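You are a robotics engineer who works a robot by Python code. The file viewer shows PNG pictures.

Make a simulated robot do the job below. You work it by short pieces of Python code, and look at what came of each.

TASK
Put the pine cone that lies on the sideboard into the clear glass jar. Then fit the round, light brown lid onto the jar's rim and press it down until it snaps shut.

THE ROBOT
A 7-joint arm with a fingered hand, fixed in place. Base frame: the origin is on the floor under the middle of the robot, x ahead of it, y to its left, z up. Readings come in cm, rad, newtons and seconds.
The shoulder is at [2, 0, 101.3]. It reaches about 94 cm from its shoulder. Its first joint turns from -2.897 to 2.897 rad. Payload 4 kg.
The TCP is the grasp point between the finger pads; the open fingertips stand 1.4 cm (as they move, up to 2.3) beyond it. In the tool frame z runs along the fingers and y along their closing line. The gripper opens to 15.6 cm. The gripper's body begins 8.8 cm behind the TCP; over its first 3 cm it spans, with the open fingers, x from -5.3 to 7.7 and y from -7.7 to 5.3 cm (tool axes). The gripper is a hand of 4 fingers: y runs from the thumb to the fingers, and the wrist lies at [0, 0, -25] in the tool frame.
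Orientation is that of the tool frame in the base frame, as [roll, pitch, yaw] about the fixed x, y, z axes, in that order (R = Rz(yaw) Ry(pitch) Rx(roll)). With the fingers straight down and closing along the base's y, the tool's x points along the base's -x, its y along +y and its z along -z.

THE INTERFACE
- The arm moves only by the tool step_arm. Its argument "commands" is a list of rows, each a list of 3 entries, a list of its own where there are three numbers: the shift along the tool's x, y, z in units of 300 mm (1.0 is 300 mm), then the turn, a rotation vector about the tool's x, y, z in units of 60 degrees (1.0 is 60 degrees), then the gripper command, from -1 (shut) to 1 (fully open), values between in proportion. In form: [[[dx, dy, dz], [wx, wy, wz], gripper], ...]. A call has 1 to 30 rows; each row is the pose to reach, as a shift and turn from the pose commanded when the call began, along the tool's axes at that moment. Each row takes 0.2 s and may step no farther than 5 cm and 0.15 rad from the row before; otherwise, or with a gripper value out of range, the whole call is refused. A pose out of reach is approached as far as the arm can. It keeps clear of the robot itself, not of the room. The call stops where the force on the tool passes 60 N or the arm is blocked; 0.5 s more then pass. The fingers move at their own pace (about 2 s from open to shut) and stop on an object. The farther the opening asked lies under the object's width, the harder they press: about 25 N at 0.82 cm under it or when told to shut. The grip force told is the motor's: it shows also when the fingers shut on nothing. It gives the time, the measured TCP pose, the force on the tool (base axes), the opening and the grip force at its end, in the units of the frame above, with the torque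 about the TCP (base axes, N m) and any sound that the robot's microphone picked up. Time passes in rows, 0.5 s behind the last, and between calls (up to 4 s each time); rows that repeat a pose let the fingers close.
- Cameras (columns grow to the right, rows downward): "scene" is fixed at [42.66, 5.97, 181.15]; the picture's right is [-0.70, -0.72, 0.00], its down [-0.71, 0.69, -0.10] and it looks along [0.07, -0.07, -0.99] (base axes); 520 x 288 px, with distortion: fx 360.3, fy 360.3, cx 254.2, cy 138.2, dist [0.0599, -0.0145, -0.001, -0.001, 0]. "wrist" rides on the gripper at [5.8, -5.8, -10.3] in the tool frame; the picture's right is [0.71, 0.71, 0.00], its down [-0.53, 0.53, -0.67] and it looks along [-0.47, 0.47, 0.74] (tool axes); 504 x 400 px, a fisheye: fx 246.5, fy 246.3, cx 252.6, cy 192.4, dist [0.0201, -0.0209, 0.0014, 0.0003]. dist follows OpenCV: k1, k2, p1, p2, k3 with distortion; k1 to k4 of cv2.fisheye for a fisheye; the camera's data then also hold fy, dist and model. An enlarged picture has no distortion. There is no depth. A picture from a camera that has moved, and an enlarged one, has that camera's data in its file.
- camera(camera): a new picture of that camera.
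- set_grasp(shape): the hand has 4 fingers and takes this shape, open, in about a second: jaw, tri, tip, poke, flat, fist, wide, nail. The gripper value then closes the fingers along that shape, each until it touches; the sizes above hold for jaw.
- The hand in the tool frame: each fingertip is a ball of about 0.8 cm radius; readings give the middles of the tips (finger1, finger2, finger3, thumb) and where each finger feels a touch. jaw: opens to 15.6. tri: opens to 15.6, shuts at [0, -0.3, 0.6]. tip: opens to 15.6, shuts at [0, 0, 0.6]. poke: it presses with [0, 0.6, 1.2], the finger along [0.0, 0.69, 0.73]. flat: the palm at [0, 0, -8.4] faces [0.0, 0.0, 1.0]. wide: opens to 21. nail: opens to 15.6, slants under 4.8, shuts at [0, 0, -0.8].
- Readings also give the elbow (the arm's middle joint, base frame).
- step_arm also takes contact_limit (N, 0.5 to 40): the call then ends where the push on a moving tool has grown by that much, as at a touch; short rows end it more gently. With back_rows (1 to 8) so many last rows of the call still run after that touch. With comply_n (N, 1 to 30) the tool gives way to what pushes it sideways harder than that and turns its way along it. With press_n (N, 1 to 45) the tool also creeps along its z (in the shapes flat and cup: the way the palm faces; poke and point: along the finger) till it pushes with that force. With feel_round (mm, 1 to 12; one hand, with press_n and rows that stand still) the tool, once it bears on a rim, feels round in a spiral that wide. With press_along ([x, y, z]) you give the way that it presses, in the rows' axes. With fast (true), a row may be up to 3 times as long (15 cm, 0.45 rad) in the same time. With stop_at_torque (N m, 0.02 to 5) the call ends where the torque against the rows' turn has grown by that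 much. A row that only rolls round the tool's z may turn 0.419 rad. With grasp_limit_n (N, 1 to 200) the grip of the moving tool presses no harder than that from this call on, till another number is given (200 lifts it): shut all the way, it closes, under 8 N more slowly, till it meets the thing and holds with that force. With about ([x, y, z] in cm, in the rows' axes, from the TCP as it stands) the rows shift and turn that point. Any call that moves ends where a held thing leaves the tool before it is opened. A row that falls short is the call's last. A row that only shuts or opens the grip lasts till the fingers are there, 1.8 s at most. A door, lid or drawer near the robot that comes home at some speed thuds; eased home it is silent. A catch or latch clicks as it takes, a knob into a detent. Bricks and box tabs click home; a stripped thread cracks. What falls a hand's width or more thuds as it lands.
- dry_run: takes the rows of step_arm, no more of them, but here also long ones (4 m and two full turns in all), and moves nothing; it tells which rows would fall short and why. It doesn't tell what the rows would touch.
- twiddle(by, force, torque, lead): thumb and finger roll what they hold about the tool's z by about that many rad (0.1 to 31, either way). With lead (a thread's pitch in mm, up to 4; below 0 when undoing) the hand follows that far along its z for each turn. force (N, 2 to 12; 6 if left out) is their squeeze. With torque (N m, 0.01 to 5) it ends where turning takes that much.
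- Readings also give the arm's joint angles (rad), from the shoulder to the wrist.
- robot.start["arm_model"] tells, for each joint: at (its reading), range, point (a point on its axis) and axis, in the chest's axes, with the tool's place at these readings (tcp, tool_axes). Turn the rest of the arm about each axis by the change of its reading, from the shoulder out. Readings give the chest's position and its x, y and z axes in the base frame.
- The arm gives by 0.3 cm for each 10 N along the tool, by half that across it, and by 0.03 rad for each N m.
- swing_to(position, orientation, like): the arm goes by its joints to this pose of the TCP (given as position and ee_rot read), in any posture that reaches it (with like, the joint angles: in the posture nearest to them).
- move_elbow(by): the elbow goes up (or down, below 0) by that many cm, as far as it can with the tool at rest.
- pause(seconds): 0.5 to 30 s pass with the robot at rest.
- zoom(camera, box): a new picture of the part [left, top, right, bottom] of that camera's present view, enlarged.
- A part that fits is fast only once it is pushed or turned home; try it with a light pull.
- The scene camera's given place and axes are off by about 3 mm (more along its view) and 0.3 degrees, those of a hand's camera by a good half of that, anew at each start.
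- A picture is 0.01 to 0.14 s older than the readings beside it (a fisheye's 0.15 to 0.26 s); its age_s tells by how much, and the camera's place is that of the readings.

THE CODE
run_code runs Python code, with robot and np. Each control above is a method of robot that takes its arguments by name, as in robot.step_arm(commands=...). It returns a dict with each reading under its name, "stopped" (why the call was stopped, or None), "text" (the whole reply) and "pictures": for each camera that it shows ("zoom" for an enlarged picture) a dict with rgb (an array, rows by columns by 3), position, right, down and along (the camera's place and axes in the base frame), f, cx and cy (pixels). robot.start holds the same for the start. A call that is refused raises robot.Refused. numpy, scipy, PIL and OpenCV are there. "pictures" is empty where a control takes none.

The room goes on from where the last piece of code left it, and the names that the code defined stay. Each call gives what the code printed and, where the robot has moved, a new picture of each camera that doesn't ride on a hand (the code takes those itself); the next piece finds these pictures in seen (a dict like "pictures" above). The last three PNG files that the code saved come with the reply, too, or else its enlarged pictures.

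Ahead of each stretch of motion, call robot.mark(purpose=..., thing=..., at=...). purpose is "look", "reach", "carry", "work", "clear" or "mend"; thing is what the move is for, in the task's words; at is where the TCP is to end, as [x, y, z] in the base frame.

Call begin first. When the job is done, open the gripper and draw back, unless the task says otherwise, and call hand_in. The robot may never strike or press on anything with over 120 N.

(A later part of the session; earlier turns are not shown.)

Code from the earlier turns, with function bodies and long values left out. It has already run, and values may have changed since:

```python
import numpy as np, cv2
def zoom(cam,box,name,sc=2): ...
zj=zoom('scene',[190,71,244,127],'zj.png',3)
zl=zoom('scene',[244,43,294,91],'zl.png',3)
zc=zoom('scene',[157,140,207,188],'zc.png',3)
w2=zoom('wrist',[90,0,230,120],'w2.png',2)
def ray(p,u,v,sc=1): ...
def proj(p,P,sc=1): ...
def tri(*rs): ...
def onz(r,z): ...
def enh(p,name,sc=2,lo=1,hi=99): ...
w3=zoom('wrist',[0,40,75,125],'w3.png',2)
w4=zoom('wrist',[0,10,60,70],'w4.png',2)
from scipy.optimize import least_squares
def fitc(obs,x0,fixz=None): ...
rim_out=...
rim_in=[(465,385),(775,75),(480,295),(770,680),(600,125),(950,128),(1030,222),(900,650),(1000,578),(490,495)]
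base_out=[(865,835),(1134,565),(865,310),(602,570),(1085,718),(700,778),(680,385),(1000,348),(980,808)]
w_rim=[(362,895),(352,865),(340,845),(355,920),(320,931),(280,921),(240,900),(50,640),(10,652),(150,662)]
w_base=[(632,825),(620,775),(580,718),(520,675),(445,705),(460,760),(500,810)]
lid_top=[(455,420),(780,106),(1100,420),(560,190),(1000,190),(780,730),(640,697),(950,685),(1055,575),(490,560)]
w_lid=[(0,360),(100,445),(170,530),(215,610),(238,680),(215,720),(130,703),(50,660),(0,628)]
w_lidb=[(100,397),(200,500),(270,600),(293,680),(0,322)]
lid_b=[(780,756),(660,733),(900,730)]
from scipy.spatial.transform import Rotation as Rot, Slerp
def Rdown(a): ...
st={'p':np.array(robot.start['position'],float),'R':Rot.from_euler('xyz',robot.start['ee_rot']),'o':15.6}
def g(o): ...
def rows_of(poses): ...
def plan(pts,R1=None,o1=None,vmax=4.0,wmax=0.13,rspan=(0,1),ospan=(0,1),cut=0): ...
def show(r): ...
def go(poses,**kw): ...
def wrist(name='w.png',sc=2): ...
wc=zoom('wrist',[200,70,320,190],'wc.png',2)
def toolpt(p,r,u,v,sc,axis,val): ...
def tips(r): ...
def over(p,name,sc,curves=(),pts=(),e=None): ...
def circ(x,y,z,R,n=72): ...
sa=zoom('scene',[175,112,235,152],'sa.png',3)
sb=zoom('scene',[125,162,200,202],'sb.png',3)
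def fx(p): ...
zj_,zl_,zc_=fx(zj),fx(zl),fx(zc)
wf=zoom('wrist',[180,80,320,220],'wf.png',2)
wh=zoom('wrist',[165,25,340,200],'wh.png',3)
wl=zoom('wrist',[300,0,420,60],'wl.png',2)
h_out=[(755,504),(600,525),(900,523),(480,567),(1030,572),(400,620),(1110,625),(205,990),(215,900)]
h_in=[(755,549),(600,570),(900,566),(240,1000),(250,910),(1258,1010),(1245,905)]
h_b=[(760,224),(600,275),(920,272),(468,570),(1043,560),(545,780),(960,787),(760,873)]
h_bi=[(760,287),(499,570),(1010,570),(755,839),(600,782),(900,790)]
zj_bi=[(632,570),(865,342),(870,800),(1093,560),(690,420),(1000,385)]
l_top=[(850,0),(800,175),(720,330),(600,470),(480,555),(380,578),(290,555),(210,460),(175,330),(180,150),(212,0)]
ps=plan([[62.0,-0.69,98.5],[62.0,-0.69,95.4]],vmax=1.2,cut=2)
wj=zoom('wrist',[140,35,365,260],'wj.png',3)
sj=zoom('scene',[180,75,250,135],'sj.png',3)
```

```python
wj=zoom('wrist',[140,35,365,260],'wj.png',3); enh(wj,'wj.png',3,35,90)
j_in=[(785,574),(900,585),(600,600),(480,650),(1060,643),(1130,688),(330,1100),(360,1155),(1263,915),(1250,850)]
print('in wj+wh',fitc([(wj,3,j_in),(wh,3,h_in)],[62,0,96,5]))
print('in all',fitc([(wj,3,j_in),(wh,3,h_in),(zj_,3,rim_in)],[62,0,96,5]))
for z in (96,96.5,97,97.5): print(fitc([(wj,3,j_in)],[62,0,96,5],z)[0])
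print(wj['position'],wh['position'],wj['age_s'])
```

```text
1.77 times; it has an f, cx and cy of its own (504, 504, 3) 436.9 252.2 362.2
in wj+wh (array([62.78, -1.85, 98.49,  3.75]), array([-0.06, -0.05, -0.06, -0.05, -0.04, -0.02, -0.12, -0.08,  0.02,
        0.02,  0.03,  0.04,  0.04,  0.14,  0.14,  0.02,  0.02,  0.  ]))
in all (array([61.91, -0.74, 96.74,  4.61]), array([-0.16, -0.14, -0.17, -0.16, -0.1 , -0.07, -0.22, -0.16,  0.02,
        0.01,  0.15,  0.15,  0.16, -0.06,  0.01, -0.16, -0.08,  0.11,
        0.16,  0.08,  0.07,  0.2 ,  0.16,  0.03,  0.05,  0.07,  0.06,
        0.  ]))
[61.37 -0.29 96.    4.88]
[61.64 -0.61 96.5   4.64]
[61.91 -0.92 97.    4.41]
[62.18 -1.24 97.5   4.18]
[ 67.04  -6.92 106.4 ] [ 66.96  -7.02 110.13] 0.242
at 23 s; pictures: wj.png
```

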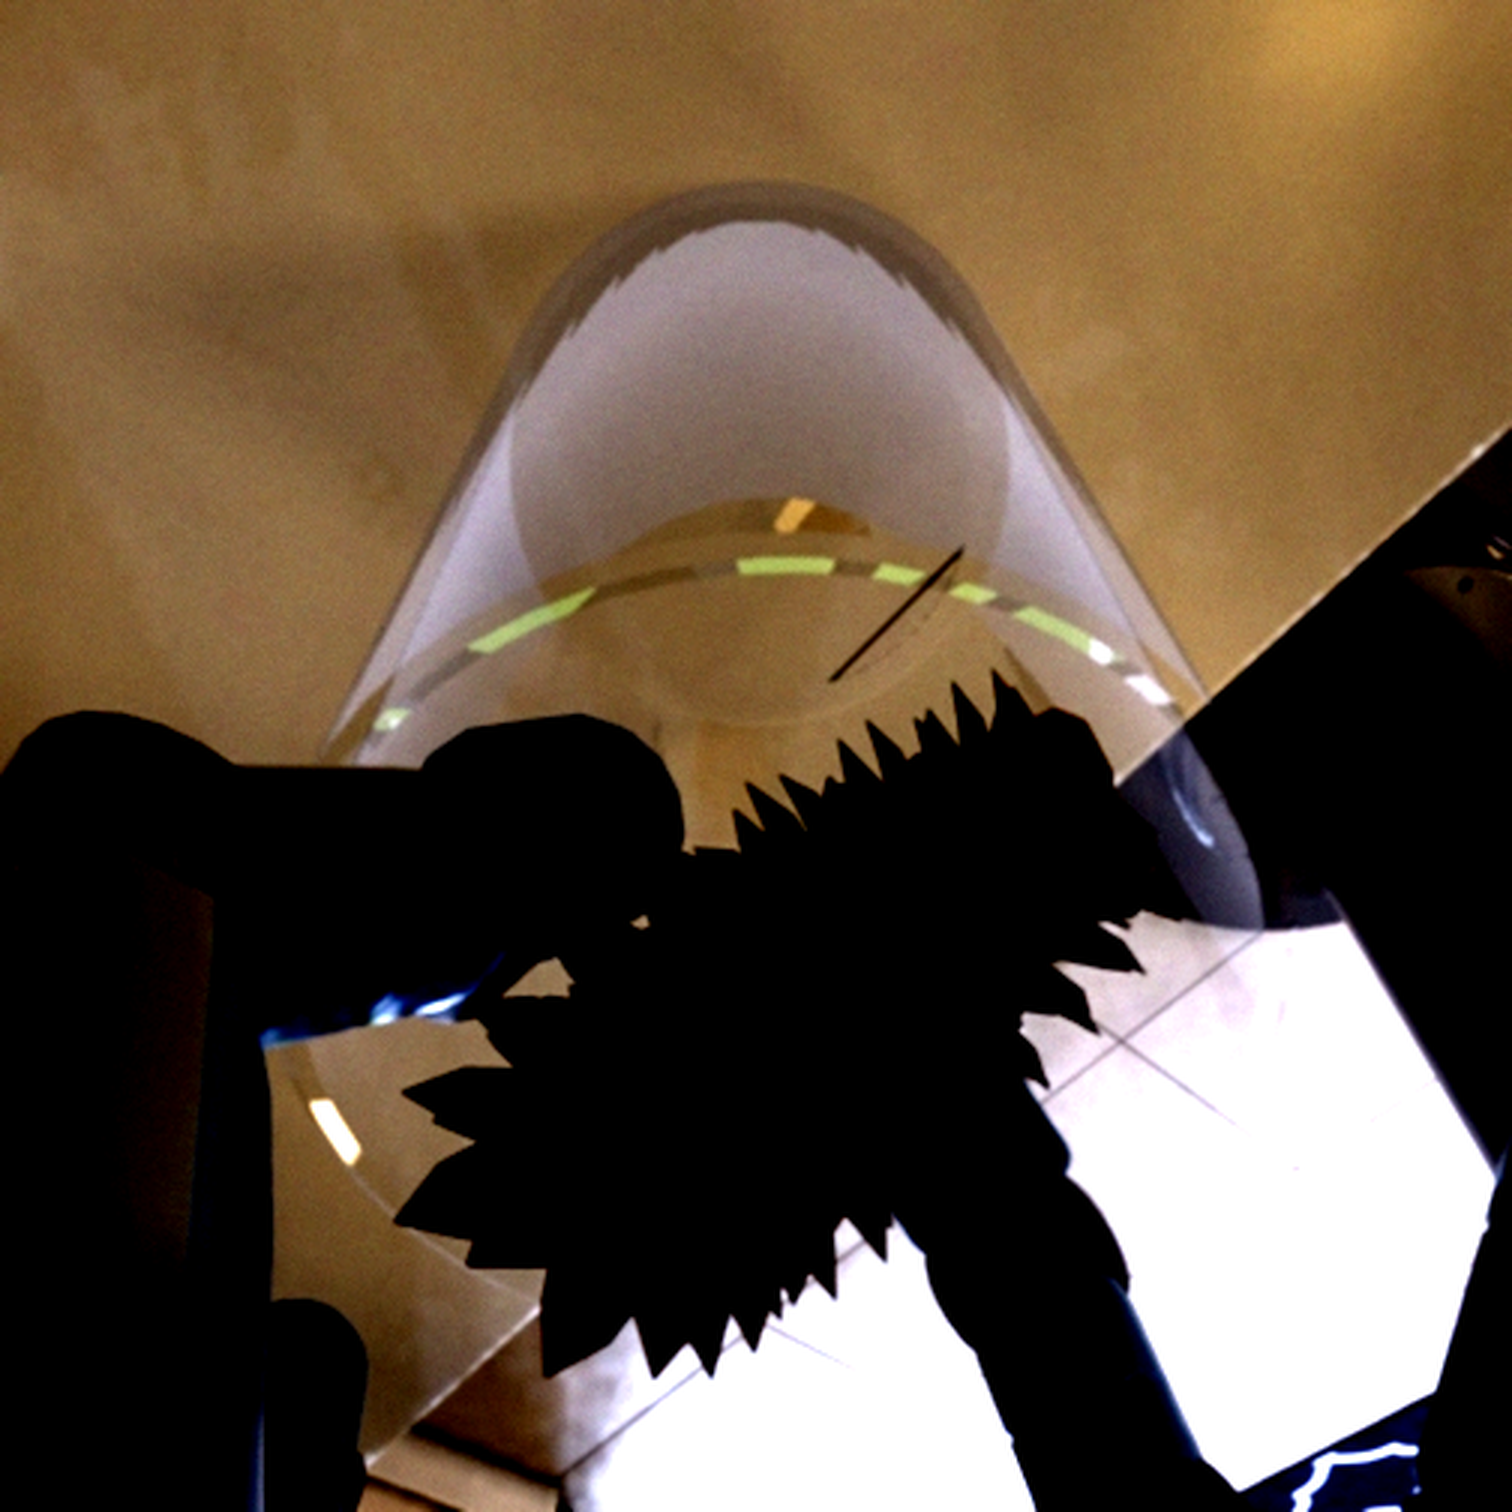

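```python
robot.mark(purpose='clear',thing='pine cone',at=[62.0,-0.7,96.4])
r=go([(st['p'],st['R'],4.3)]*2)
wi=wrist()
```

```text
time_s: 24.4
position: [62.12, -0.63, 96.38]
ee_rot: [-3.141, -0.004, -1.676]
force: [0.2, -0.4, 1.5]
mean force: [0.8, -0.02, 0.42]
torque: [0.02, 0.02, 0.06]
opening: 4.36
gripper_force: 0.1
shape: tip
fingertips: [[9.21, 0.0, 0.48], [0.02, 2.85, 0.5], [-9.21, -0.06, 0.3], [-0.01, -2.93, 0.64]]
touch: [-, [0.12, 4.72, 0.03], -, -]
joint angles: [0.581, 1.016, 1.286, 1.066, 2.183, -1.616, 0.525]
elbow: [27.61, -12.54, 117.76]
joints allow a turn about the tool's z of: [2.618, -3.491]
chest position: [0.05, -0.01, 101.27]
chest axes: [[1.0, 0.0, 0.0], [0.0, 1.0, 0.0], [0.0, 0.0, 1.0]]
heard: thud
at 25 s; pictures: scene, w.png
```

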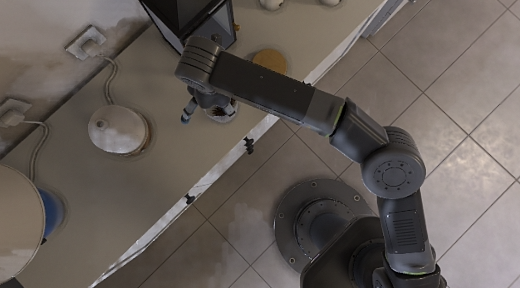

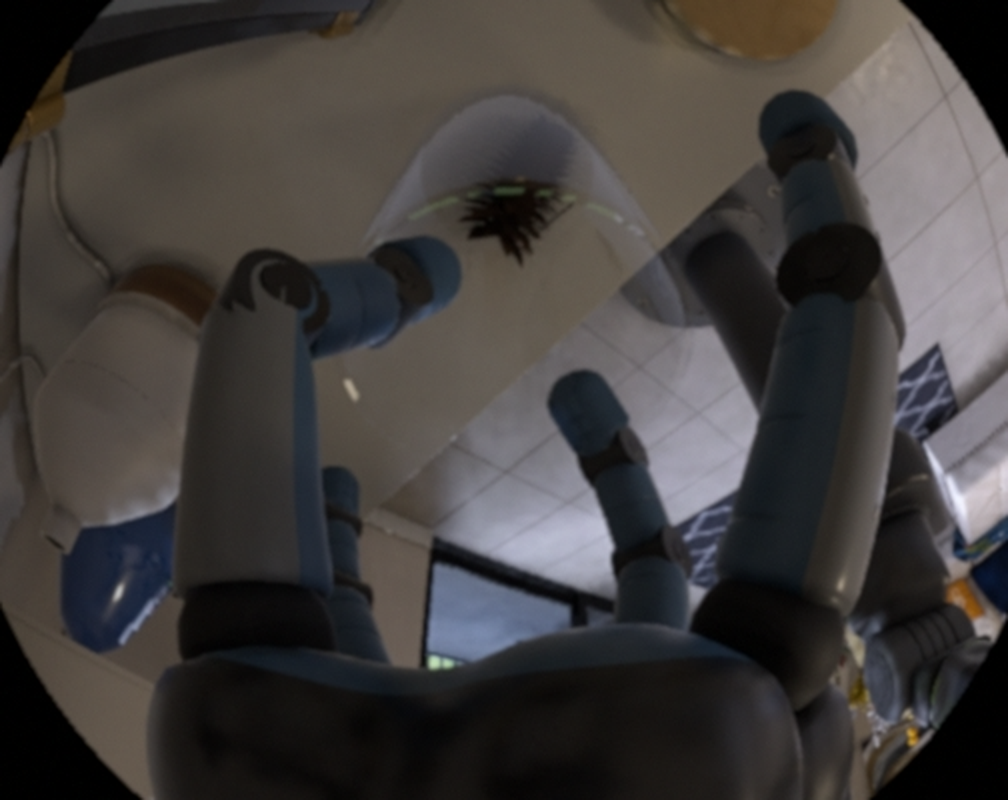

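```python
robot.mark(purpose='reach',thing='lid',at=[61.15,-18.3,81.8])
ps=plan([[62.12,-0.63,104],[61.1,-18.3,104],[61.1,-18.3,92]],Rdown(-135),15.6,vmax=3.5,rspan=(0.15,0.7),ospan=(0.2,0.8),cut=3)
for p_,R_,o_ in ps:
    tp=R_.apply([[12.3,0,0.5],[-12.3,0,0.5],[0,o_/2+1.8,1.5],[0,-o_/2-1.8,1.5]])+p_
    print(p_.round(1),round(o_,1),tp.round(0).tolist())
```

```text
[62.1 -0.6 96.9] 4.3 [[61.0, -13.0, 96.0], [63.0, 12.0, 96.0], [58.0, -0.0, 95.0], [66.0, -1.0, 95.0]]
[62.1 -0.6 98.4] 4.3 [[61.0, -13.0, 98.0], [63.0, 12.0, 98.0], [58.0, -0.0, 97.0], [66.0, -1.0, 97.0]]
[ 62.1  -0.9 100.9] 4.3 [[61.0, -13.0, 100.0], [63.0, 11.0, 100.0], [58.0, -0.0, 99.0], [66.0, -1.0, 99.0]]
[ 62.   -3.1 103.2] 5.1 [[59.0, -15.0, 103.0], [65.0, 9.0, 103.0], [58.0, -2.0, 102.0], [66.0, -4.0, 102.0]]
[ 61.8  -6.4 103.9] 7.1 [[58.0, -18.0, 103.0], [66.0, 5.0, 103.0], [57.0, -5.0, 102.0], [67.0, -8.0, 102.0]]
[ 61.6  -9.7 104. ] 9.0 [[56.0, -21.0, 104.0], [67.0, 1.0, 103.0], [56.0, -7.0, 102.0], [67.0, -13.0, 103.0]]
[ 61.4 -13.  103.7] 10.9 [[54.0, -23.0, 103.0], [68.0, -3.0, 103.0], [55.0, -9.0, 102.0], [67.0, -17.0, 102.0]]
[ 61.2 -16.  102.5] 12.8 [[53.0, -25.0, 102.0], [69.0, -7.0, 102.0], [55.0, -11.0, 101.0], [67.0, -22.0, 101.0]]
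[ 61.1 -17.9  99.9] 14.8 [[52.0, -27.0, 99.0], [70.0, -9.0, 99.0], [55.0, -11.0, 98.0], [68.0, -24.0, 98.0]]
[ 61.1 -18.3  96.6] 15.6 [[52.0, -27.0, 96.0], [70.0, -10.0, 96.0], [54.0, -12.0, 95.0], [68.0, -25.0, 95.0]]
[ 61.1 -18.3  94. ] 15.6 [[52.0, -27.0, 94.0], [70.0, -10.0, 94.0], [54.0, -12.0, 93.0], [68.0, -25.0, 93.0]]
[ 61.1 -18.3  92.5] 15.6 [[52.0, -27.0, 92.0], [70.0, -10.0, 92.0], [54.0, -12.0, 91.0], [68.0, -25.0, 91.0]]
[ 61.1 -18.3  92. ] 15.6 [[52.0, -27.0, 92.0], [70.0, -10.0, 92.0], [54.0, -12.0, 90.0], [68.0, -25.0, 90.0]]
at 25 s; pictures: none, as the robot has not moved
```

```python
r=go(ps)
r=robot.set_grasp(shape='jaw'); show(r)
wk=wrist()
wm=zoom('wrist',[185,55,320,190],'wm.png',3)
sj=zoom('scene',[180,70,250,130],'sj.png',3)
over(fx(sj),'sj.png',3,[circ(61.95,-0.73,96.5,4.95),circ(61.99,-0.82,80.05,4.87)],e=(2,98))
```

```text
time_s: 27.9
position: [60.95, -18.31, 91.96]
ee_rot: [3.142, 0.002, -2.358]
force: [0.3, -0.4, 0.1]
torque: [-0.04, 0.04, 0.01]
opening: 15.51
gripper_force: 0.1
shape: tip
fingertips: [[11.38, -0.03, -0.9], [0.02, 8.65, 0.67], [-11.38, 0.0, -1.1], [-0.07, -8.64, 0.56]]
joint angles: [0.82, 1.047, 1.161, 1.04, 2.224, -1.522, 0.881]
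elbow: [24.57, -18.8, 116.41]
joints allow a turn about the tool's z of: [2.269, -3.84]
chest position: [0.05, -0.01, 101.27]
chest axes: [[1.0, 0.0, 0.0], [0.0, 1.0, 0.0], [0.0, 0.0, 1.0]]
time_s: 28.8
position: [60.95, -18.29, 91.97]
ee_rot: [3.142, 0.002, -2.358]
force: [-0.3, -0.3, 0.3]
torque: [0.0, -0.03, -0.01]
opening: 15.54
gripper_force: 0.1
shape: jaw
fingertips: [[8.74, -0.07, 0.64], [0.02, 8.65, 0.67], [-8.74, 0.05, 0.58], [0.01, -8.67, 0.74]]
joint angles: [0.82, 1.047, 1.161, 1.04, 2.224, -1.522, 0.881]
elbow: [24.22, -18.97, 116.26]
chest position: [0.05, -0.01, 101.27]
chest axes: [[1.0, 0.0, 0.0], [0.0, 1.0, 0.0], [0.0, 0.0, 1.0]]
3.25 times; it has an f, cx and cy of its own (504, 504, 3) 801.1 252.2 511.8
4.83 times; it has an f, cx and cy of its own (289, 520, 3) 1741.1 448.6 328.4
at 29 s; pictures: scene, w.png, wm.png, sj.png
```

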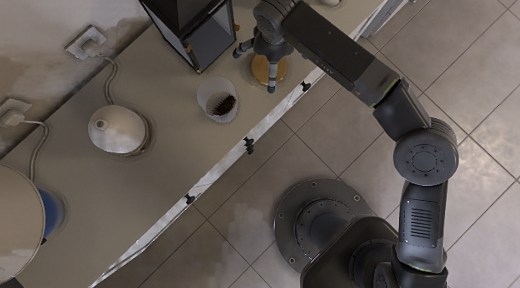

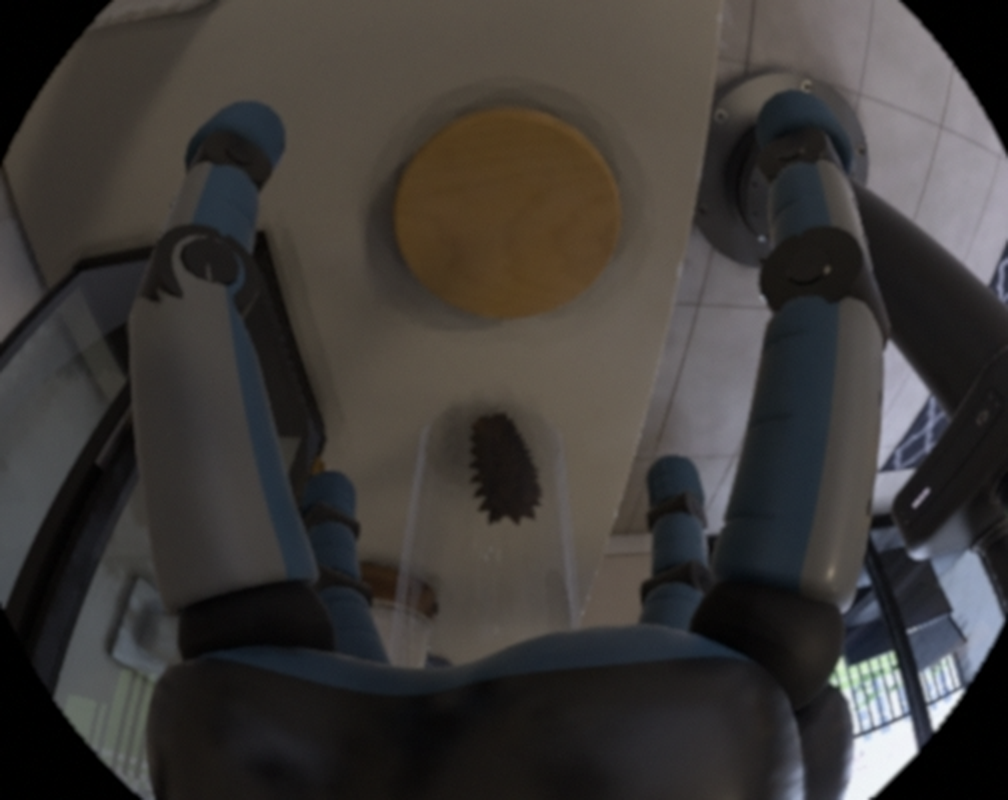

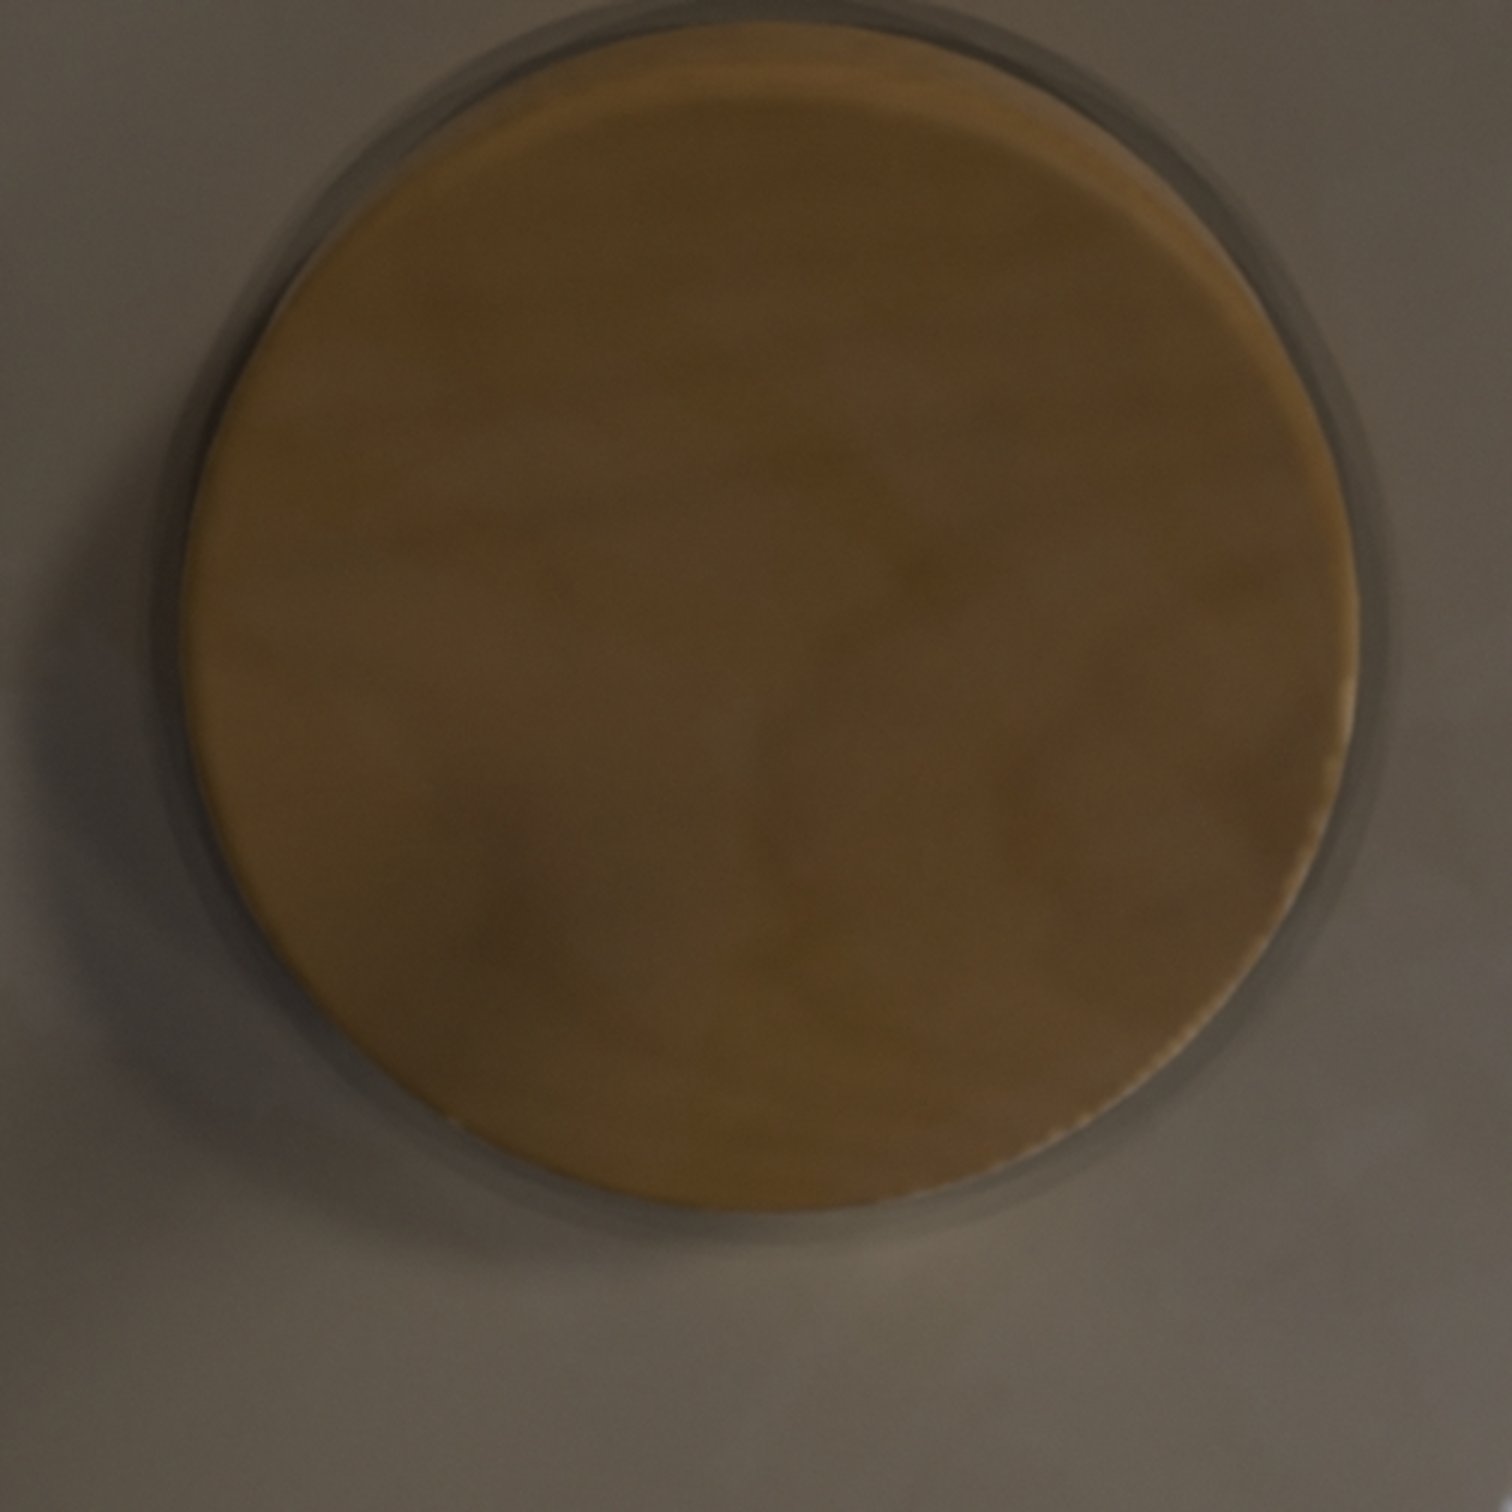

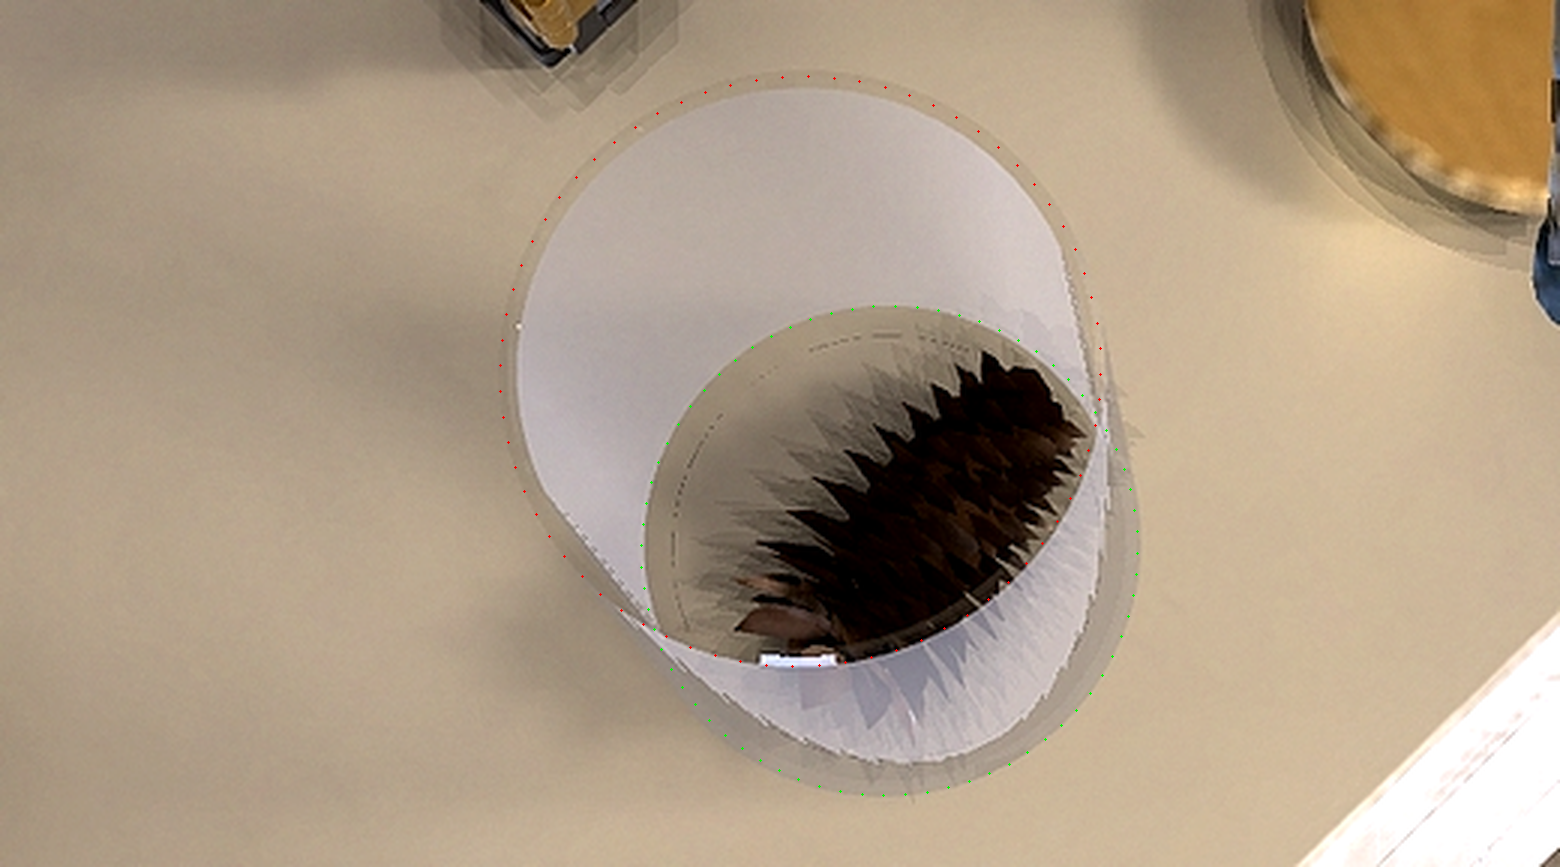

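```python
m_top=[(183,640),(200,770),(280,965),(450,1122),(620,1195),(780,1212),(950,1185),(1100,1112),(1240,975),(1330,800),(1358,640),(230,420),(1315,420),(770,75),(560,110),(980,112)]
m_bot=[(770,20),(600,50),(950,50),(450,122),(1100,130),(1230,260),(320,245)]
print('top',fitc([(zl_,3,lid_top),(wm,3,m_top)],[61,-18,82,5]))
print('top w',fitc([(w4,2,w_lid),(wm,3,m_top)],[61,-18,82,5]))
print('bot',fitc([(zl_,3,lid_b+[(455,440),(1098,450)]),(wm,3,m_bot),(w4,2,w_lidb)],[61,-18,80,5]))
for z in (81.5,82,82.5): print(fitc([(wm,3,m_top)],[61,-18,82,5],z)[0],fitc([(zl_,3,lid_top)],[61,-18,82,5],z)[0])
for z in (80,80.5,81): print(fitc([(wm,3,m_bot)],[61,-18,82,5],z)[0])
wn=zoom('wrist',[175,190,315,335],'wn.png',3); enh(wn,'wn.png',3,15,95)
```

```text
top (array([ 60.86, -18.1 ,  82.73,   4.85]), array([ 0.24,  0.22, -0.01,  0.24,  0.15, -0.05, -0.01, -0.05, -0.09,
        0.17, -0.14, -0.16, -0.09, -0.11, -0.08, -0.06, -0.01,  0.01,
        0.02,  0.05,  0.09, -0.14,  0.08, -0.09, -0.1 , -0.05,  0.  ]))
top w (array([ 60.82, -17.87,  82.27,   4.93]), array([-0.28,  0.03,  0.06, -0.02,  0.13,  0.17,  0.  ,  0.02,  0.18,
       -0.07, -0.09, -0.04, -0.08, -0.07, -0.07, -0.03, -0.  ,  0.  ,
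        0.04,  0.09, -0.06,  0.1 , -0.02, -0.02,  0.01,  0.  ]))
bot (array([ 60.93, -18.05,  80.19,   4.79]), array([-0.22, -0.22, -0.2 ,  0.26,  0.34, -0.09, -0.15, -0.02, -0.14,
        0.06,  0.19, -0.09, -0.02,  0.01,  0.15,  0.11,  0.02,  0.  ]))
[ 60.75 -17.56  81.5    5.1 ] [ 61.27 -18.42  81.5    5.01]
[ 60.75 -17.78  82.     4.98] [ 61.17 -18.29  82.     4.98]
[ 60.75 -18.    82.5    4.86] [ 61.08 -18.17  82.5    4.96]
[ 60.75 -17.54  80.     5.17]
[ 60.75 -17.74  80.5    5.06]
[ 60.75 -17.94  81.     4.94]
2.98 times; it has an f, cx and cy of its own (504, 504, 3) 734.8 279.6 7.2
at 29 s; pictures: wn.png
```

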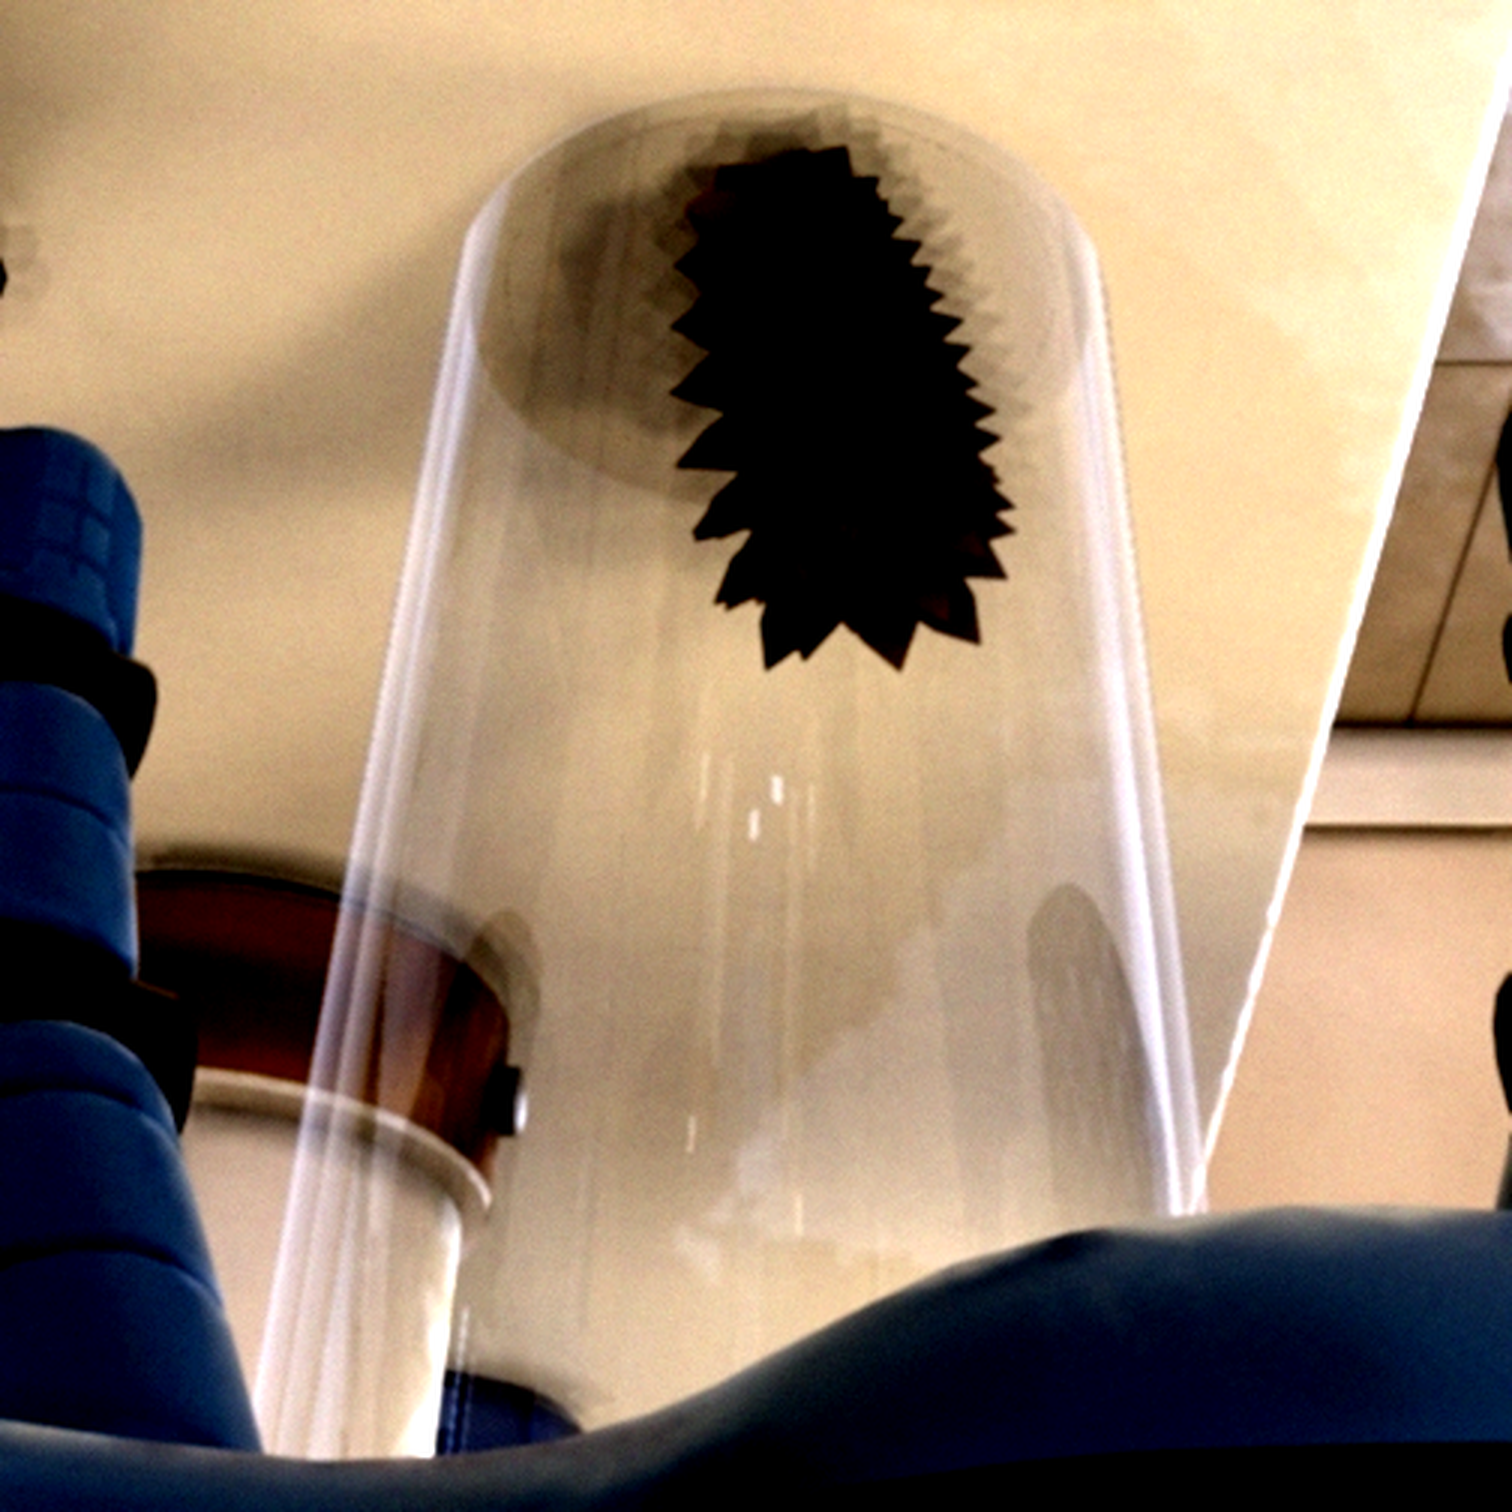

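```python
CW=np.array([[0.7071,0.7071,0],[-0.526,0.526,-0.668],[-0.4725,0.4725,0.744]])
def cam_adj(p,d):
    A=np.stack([p['right'],p['down'],p['along']],1)
    q=dict(p); q['position']=np.array(p['position'])+A@d[:3]
    B=A@Rot.from_rotvec(d[3:]).as_matrix(); q['right'],q['down'],q['along']=B.T; return q
n_side=[(462,262),(400,600),(345,880),(300,1130),(257,1390),(1101,275),(1135,550),(1172,900),(1205,1170)]
n_base=[(780,86),(620,113),(950,117),(510,180),(1050,190),(490,375),(560,445),(650,490)]
names='jx jy zr Ro Ri zt Rb lx ly lz lR lzb lRb ex ek'.split()
x0=np.array([62,-.8,96.4,4.95,4.65,80,4.85,61,-18,82,5,80.4,5.05,51.9,0])
T0=np.array([[58.22693416,6.63410181,91.00266018],[60.36330035,28.91111448,90.58787626]])
def resid(x,detail=False):
    v=dict(zip(names,x[12:])); W=lambda p:cam_adj(p,x[:6]); Sx=lambda p:cam_adj(p,x[6:12]); out={}
    def C(n,p,sc,pts,cx,cy,z,R,s): out[n]=np.array([np.hypot(*(onz(ray(p,u,w,sc),z)[:2]-[cx,cy]))-R for u,w in pts])/s
    C('zj_o',Sx(zj),3,rim_out,v['jx'],v['jy'],v['zr'],v['Ro'],.06); C('zj_i',Sx(zj),3,rim_in,v['jx'],v['jy'],v['zr'],v['Ri'],.06)
    C('zj_b',Sx(zj),3,base_out,v['jx'],v['jy'],v['zt'],v['Rb'],.06)
    C('h_o',W(wh),3,h_out,v['jx'],v['jy'],v['zr'],v['Ro'],.08); C('h_i',W(wh),3,h_in,v['jx'],v['jy'],v['zr'],v['Ri'],.08); C('h_b',W(wh),3,h_b,v['jx'],v['jy'],v['zt'],v['Rb'],.08)
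    C('n_b',W(wn),3,n_base,v['jx'],v['jy'],v['zt'],v['Rb'],.12)
    e=[]
    for u,w in n_side:
        o,d=ray(W(wn),u,w,3); d2=d[:2]/np.linalg.norm(d[:2]); q=np.array([v['jx'],v['jy']])-o[:2]; e.append(abs(q[0]*d2[1]-q[1]*d2[0])-v['Ro'])
    out['n_s']=np.array(e)/.08
    C('w3r',W(w3),2,w_rim,v['jx'],v['jy'],v['zr'],v['Ro']-.1,.35); C('w3b',W(w3),2,w_base[:4],v['jx'],v['jy'],v['zt'],v['Rb'],.2)
    C('zl',Sx(zl),3,lid_top,v['lx'],v['ly'],v['lz'],v['lR'],.08); C('wm',W(wm),3,m_top,v['lx'],v['ly'],v['lz'],v['lR'],.08)
    C('wl',W(wl),2,l_top,v['lx'],v['ly'],v['lz'],v['lR'],.15); C('w4',W(w4),2,w_lid,v['lx'],v['ly'],v['lz'],v['lR'],.2)
    C('wmb',W(wm),3,m_bot,v['lx'],v['ly'],v['lzb'],v['lRb'],.08); C('w4b',W(w4),2,w_lidb,v['lx'],v['ly'],v['lzb'],v['lRb'],.2); C('zlb',Sx(zl),3,lid_b,v['lx'],v['ly'],v['lzb'],v['lRb'],.1)
    e=[]
    for p,sc,pts in [(W(wc),2,[(556,1007),(1007,622)]),(W(wf),2,[(700,872),(1007,652)]),(W(w2),2,[(330,540),(620,780)]),(Sx(zc),3,[(940,866),(1559,268)]),(W(wh),3,[(1511,622),(1170,958)]),(W(wl),2,[(1007,295),(590,695),(270,1007)]),(W(wn),3,[(1511,90),(1210,1160)]),(Sx(zl),3,[(1559,500),(1178,866)])]:
        for u,w in pts:
            q=onz(ray(p,u,w,sc),v['zt']); e.append(q[0]-v['ex']-v['ek']*q[1])
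    out['edge']=np.array(e)/.2
    out['tips']=np.r_[(onz(ray(Sx(sa),847,397,3),T0[0,2])-T0[0])[:2],(onz(ray(Sx(sb),222,548,3),T0[1,2])-T0[1])[:2]]/.12
    out['pw']=x[:6]/np.array([.17,.17,.17,.003,.003,.003]); out['ps']=x[6:12]/np.array([.3,.3,.5,.005,.005,.005])
    return out if detail else np.concatenate(list(out.values()))
sol=least_squares(resid,np.r_[np.zeros(12),x0],x_scale=np.r_[[1,1,1,.01,.01,.01]*2,np.ones(14),.01])
sd=np.sqrt(np.diag(np.linalg.inv(sol.jac.T@sol.jac)))
print(sol.x[:12].round(4))
for n,a,b in zip(names,sol.x[12:],sd[12:]): print(n,round(a,2),round(b,2))
for k,e in resid(sol.x,True).items(): print(k,e.round(1))
```

```text
[-5.8500e-02  1.8560e-01  6.3800e-02  3.0000e-04 -2.0000e-03  2.4000e-03
  1.4540e-01  2.5240e-01  1.1102e+00 -3.8000e-03 -1.0000e-04  6.0000e-03]
jx 61.9 0.05
jy -0.57 0.04
zr 96.38 0.18
Ro 4.92 0.02
Ri 4.64 0.02
zt 80.16 0.18
Rb 4.8 0.02
lx 60.85 0.06
ly -17.74 0.05
lz 82.39 0.17
lR 4.91 0.02
lzb 80.64 0.22
lRb 4.9 0.04
ex 51.85 0.07
ek 0.0 0.0
zj_o [ 0.1  0.6 -0.3  0.3  0.9 -0.2  0.5 -1.7 -0.3  0.3  0.2 -0.2  0.1]
zj_i [ 0.2  0.5 -0.4  0.6  1.1  0.9 -0.9  0.4  0.7 -0.3]
zj_b [ 0.6  1.1 -0.2 -0.7  0.3  0.1  0.1 -0.9  0.4]
h_o [-0.1 -0.2 -0.1  0.1 -0.1 -0.1 -0.2 -0.   0. ]
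h_i [-0.3 -0.3 -0.1 -0.3 -0.1 -1.3 -1.1]
h_b [ 1.   0.4  1.7 -2.  -1.8 -0.5 -0.3 -1.2]
n_b [ 0.  -0.1  0.6  0.1 -0.   0.1  0.7  1.7]
n_s [-0.8 -0.4  0.5  0.5  0.1 -0.3  0.3 -0.1  0.3]
w3r [-0.  -0.4 -0.6  0.3  0.5  0.  -1.2 -0.1 -0.3  1.5]
w3b [-0.1 -0.3  0.  -0.3]
zl [ 0.5 -0.3 -0.1 -0.3  0.1 -0.3 -0.5  0.1 -0.5  0.5]
wm [-0.1 -0.4  0.4 -0.2 -0.2 -0.4 -0.1 -0.  -0.2  0.1  0.7 -0.2  0.8 -0.4
 -0.2 -0.2]
wl [-0.5 -0.1  0.2  0.2  0.7  0.7  0.7  0.2  0.1  0.2  0.7]
w4 [-1.2  0.2  0.1 -0.4  0.3  0.4 -0.3 -0.   0.9]
wmb [ 0.1 -0.2  0.2 -0.   0.2  0.7  0.4]
w4b [ 0.   0.1  0.6 -0.   0.1]
zlb [-0.6 -0.7 -0.7]
edge [-0.4 -0.6  0.8 -0.   0.4  0.3  0.2  0.1  0.4  0.1 -0.4 -0.1 -0.2 -0.6
 -0.6  0.1  0.3]
tips [-0.  -0.1  0.8  0.3]
pw [-0.3  1.1  0.4  0.1 -0.7  0.8]
ps [ 0.5  0.8  2.2 -0.8 -0.   1.2]
at 29 s; pictures: none, as the robot has not moved
```

```python
DW,DS=sol.x[:6].copy(),sol.x[6:12].copy()
robot.mark(purpose='reach',thing='lid',at=[60.85,-17.74,82.15])
ps=plan([[60.88,-17.74,86.5],[60.88,-17.74,82.15]],None,12.0,vmax=2.2,cut=2)
r=go(ps)
```

```text
time_s: 30.7
position: [60.72, -17.66, 82.05]
ee_rot: [3.142, 0.002, -2.358]
force: [-0.4, -0.4, 0.5]
torque: [0.0, 0.01, -0.03]
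opening: 12.3
gripper_force: 2.3
shape: jaw
fingertips: [[6.84, -0.03, 0.76], [0.01, 6.75, 0.63], [-6.76, 0.06, 0.68], [0.0, -7.12, 0.6]]
joint angles: [0.848, 1.155, 1.117, 1.175, 2.142, -1.351, 0.951]
elbow: [24.92, -20.47, 112.82]
joints allow a turn about the tool's z of: [2.269, -4.014]
chest position: [0.05, -0.01, 101.27]
chest axes: [[1.0, 0.0, 0.0], [0.0, 1.0, 0.0], [0.0, 0.0, 1.0]]
at 31 s; pictures: scene
```

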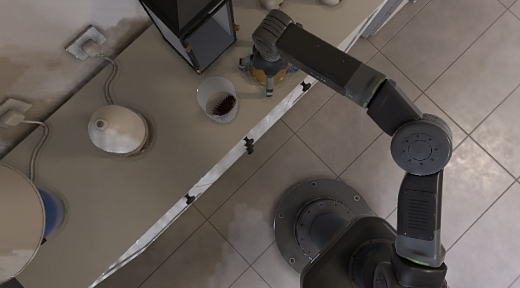

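```python
r=go([(st['p'],st['R'],0.0)]*2,grasp_limit_n=25)
wo=wrist()
wp=zoom('wrist',[150,70,355,275],'wp.png',3)
```

```text
time_s: 32.3
position: [60.72, -17.66, 82.06]
ee_rot: [3.142, 0.002, -2.358]
force: [-0.3, 0.0, -0.2]
mean force: [0.11, -0.09, 0.06]
torque: [0.0, -0.02, 0.0]
opening: 9.42
gripper_force: 25.1
shape: jaw
fingertips: [[5.48, -0.04, 0.63], [0.0, 5.22, 0.58], [-5.26, 0.1, 0.61], [0.04, -5.78, 0.63]]
touch: [[5.05, -0.03, 0.59], [0.12, 4.67, 0.61], [-4.93, -0.15, 0.53], [0.13, -5.26, 0.65]]
joint angles: [0.848, 1.155, 1.117, 1.175, 2.142, -1.351, 0.951]
elbow: [24.35, -20.67, 112.7]
joints allow a turn about the tool's z of: [2.269, -4.014]
chest position: [0.05, -0.01, 101.27]
chest axes: [[1.0, 0.0, 0.0], [0.0, 1.0, 0.0], [0.0, 0.0, 1.0]]
2.12 times; it has an f, cx and cy of its own (504, 504, 3) 522.3 252.1 306.0
at 32 s; pictures: scene, w.png, wp.png
```

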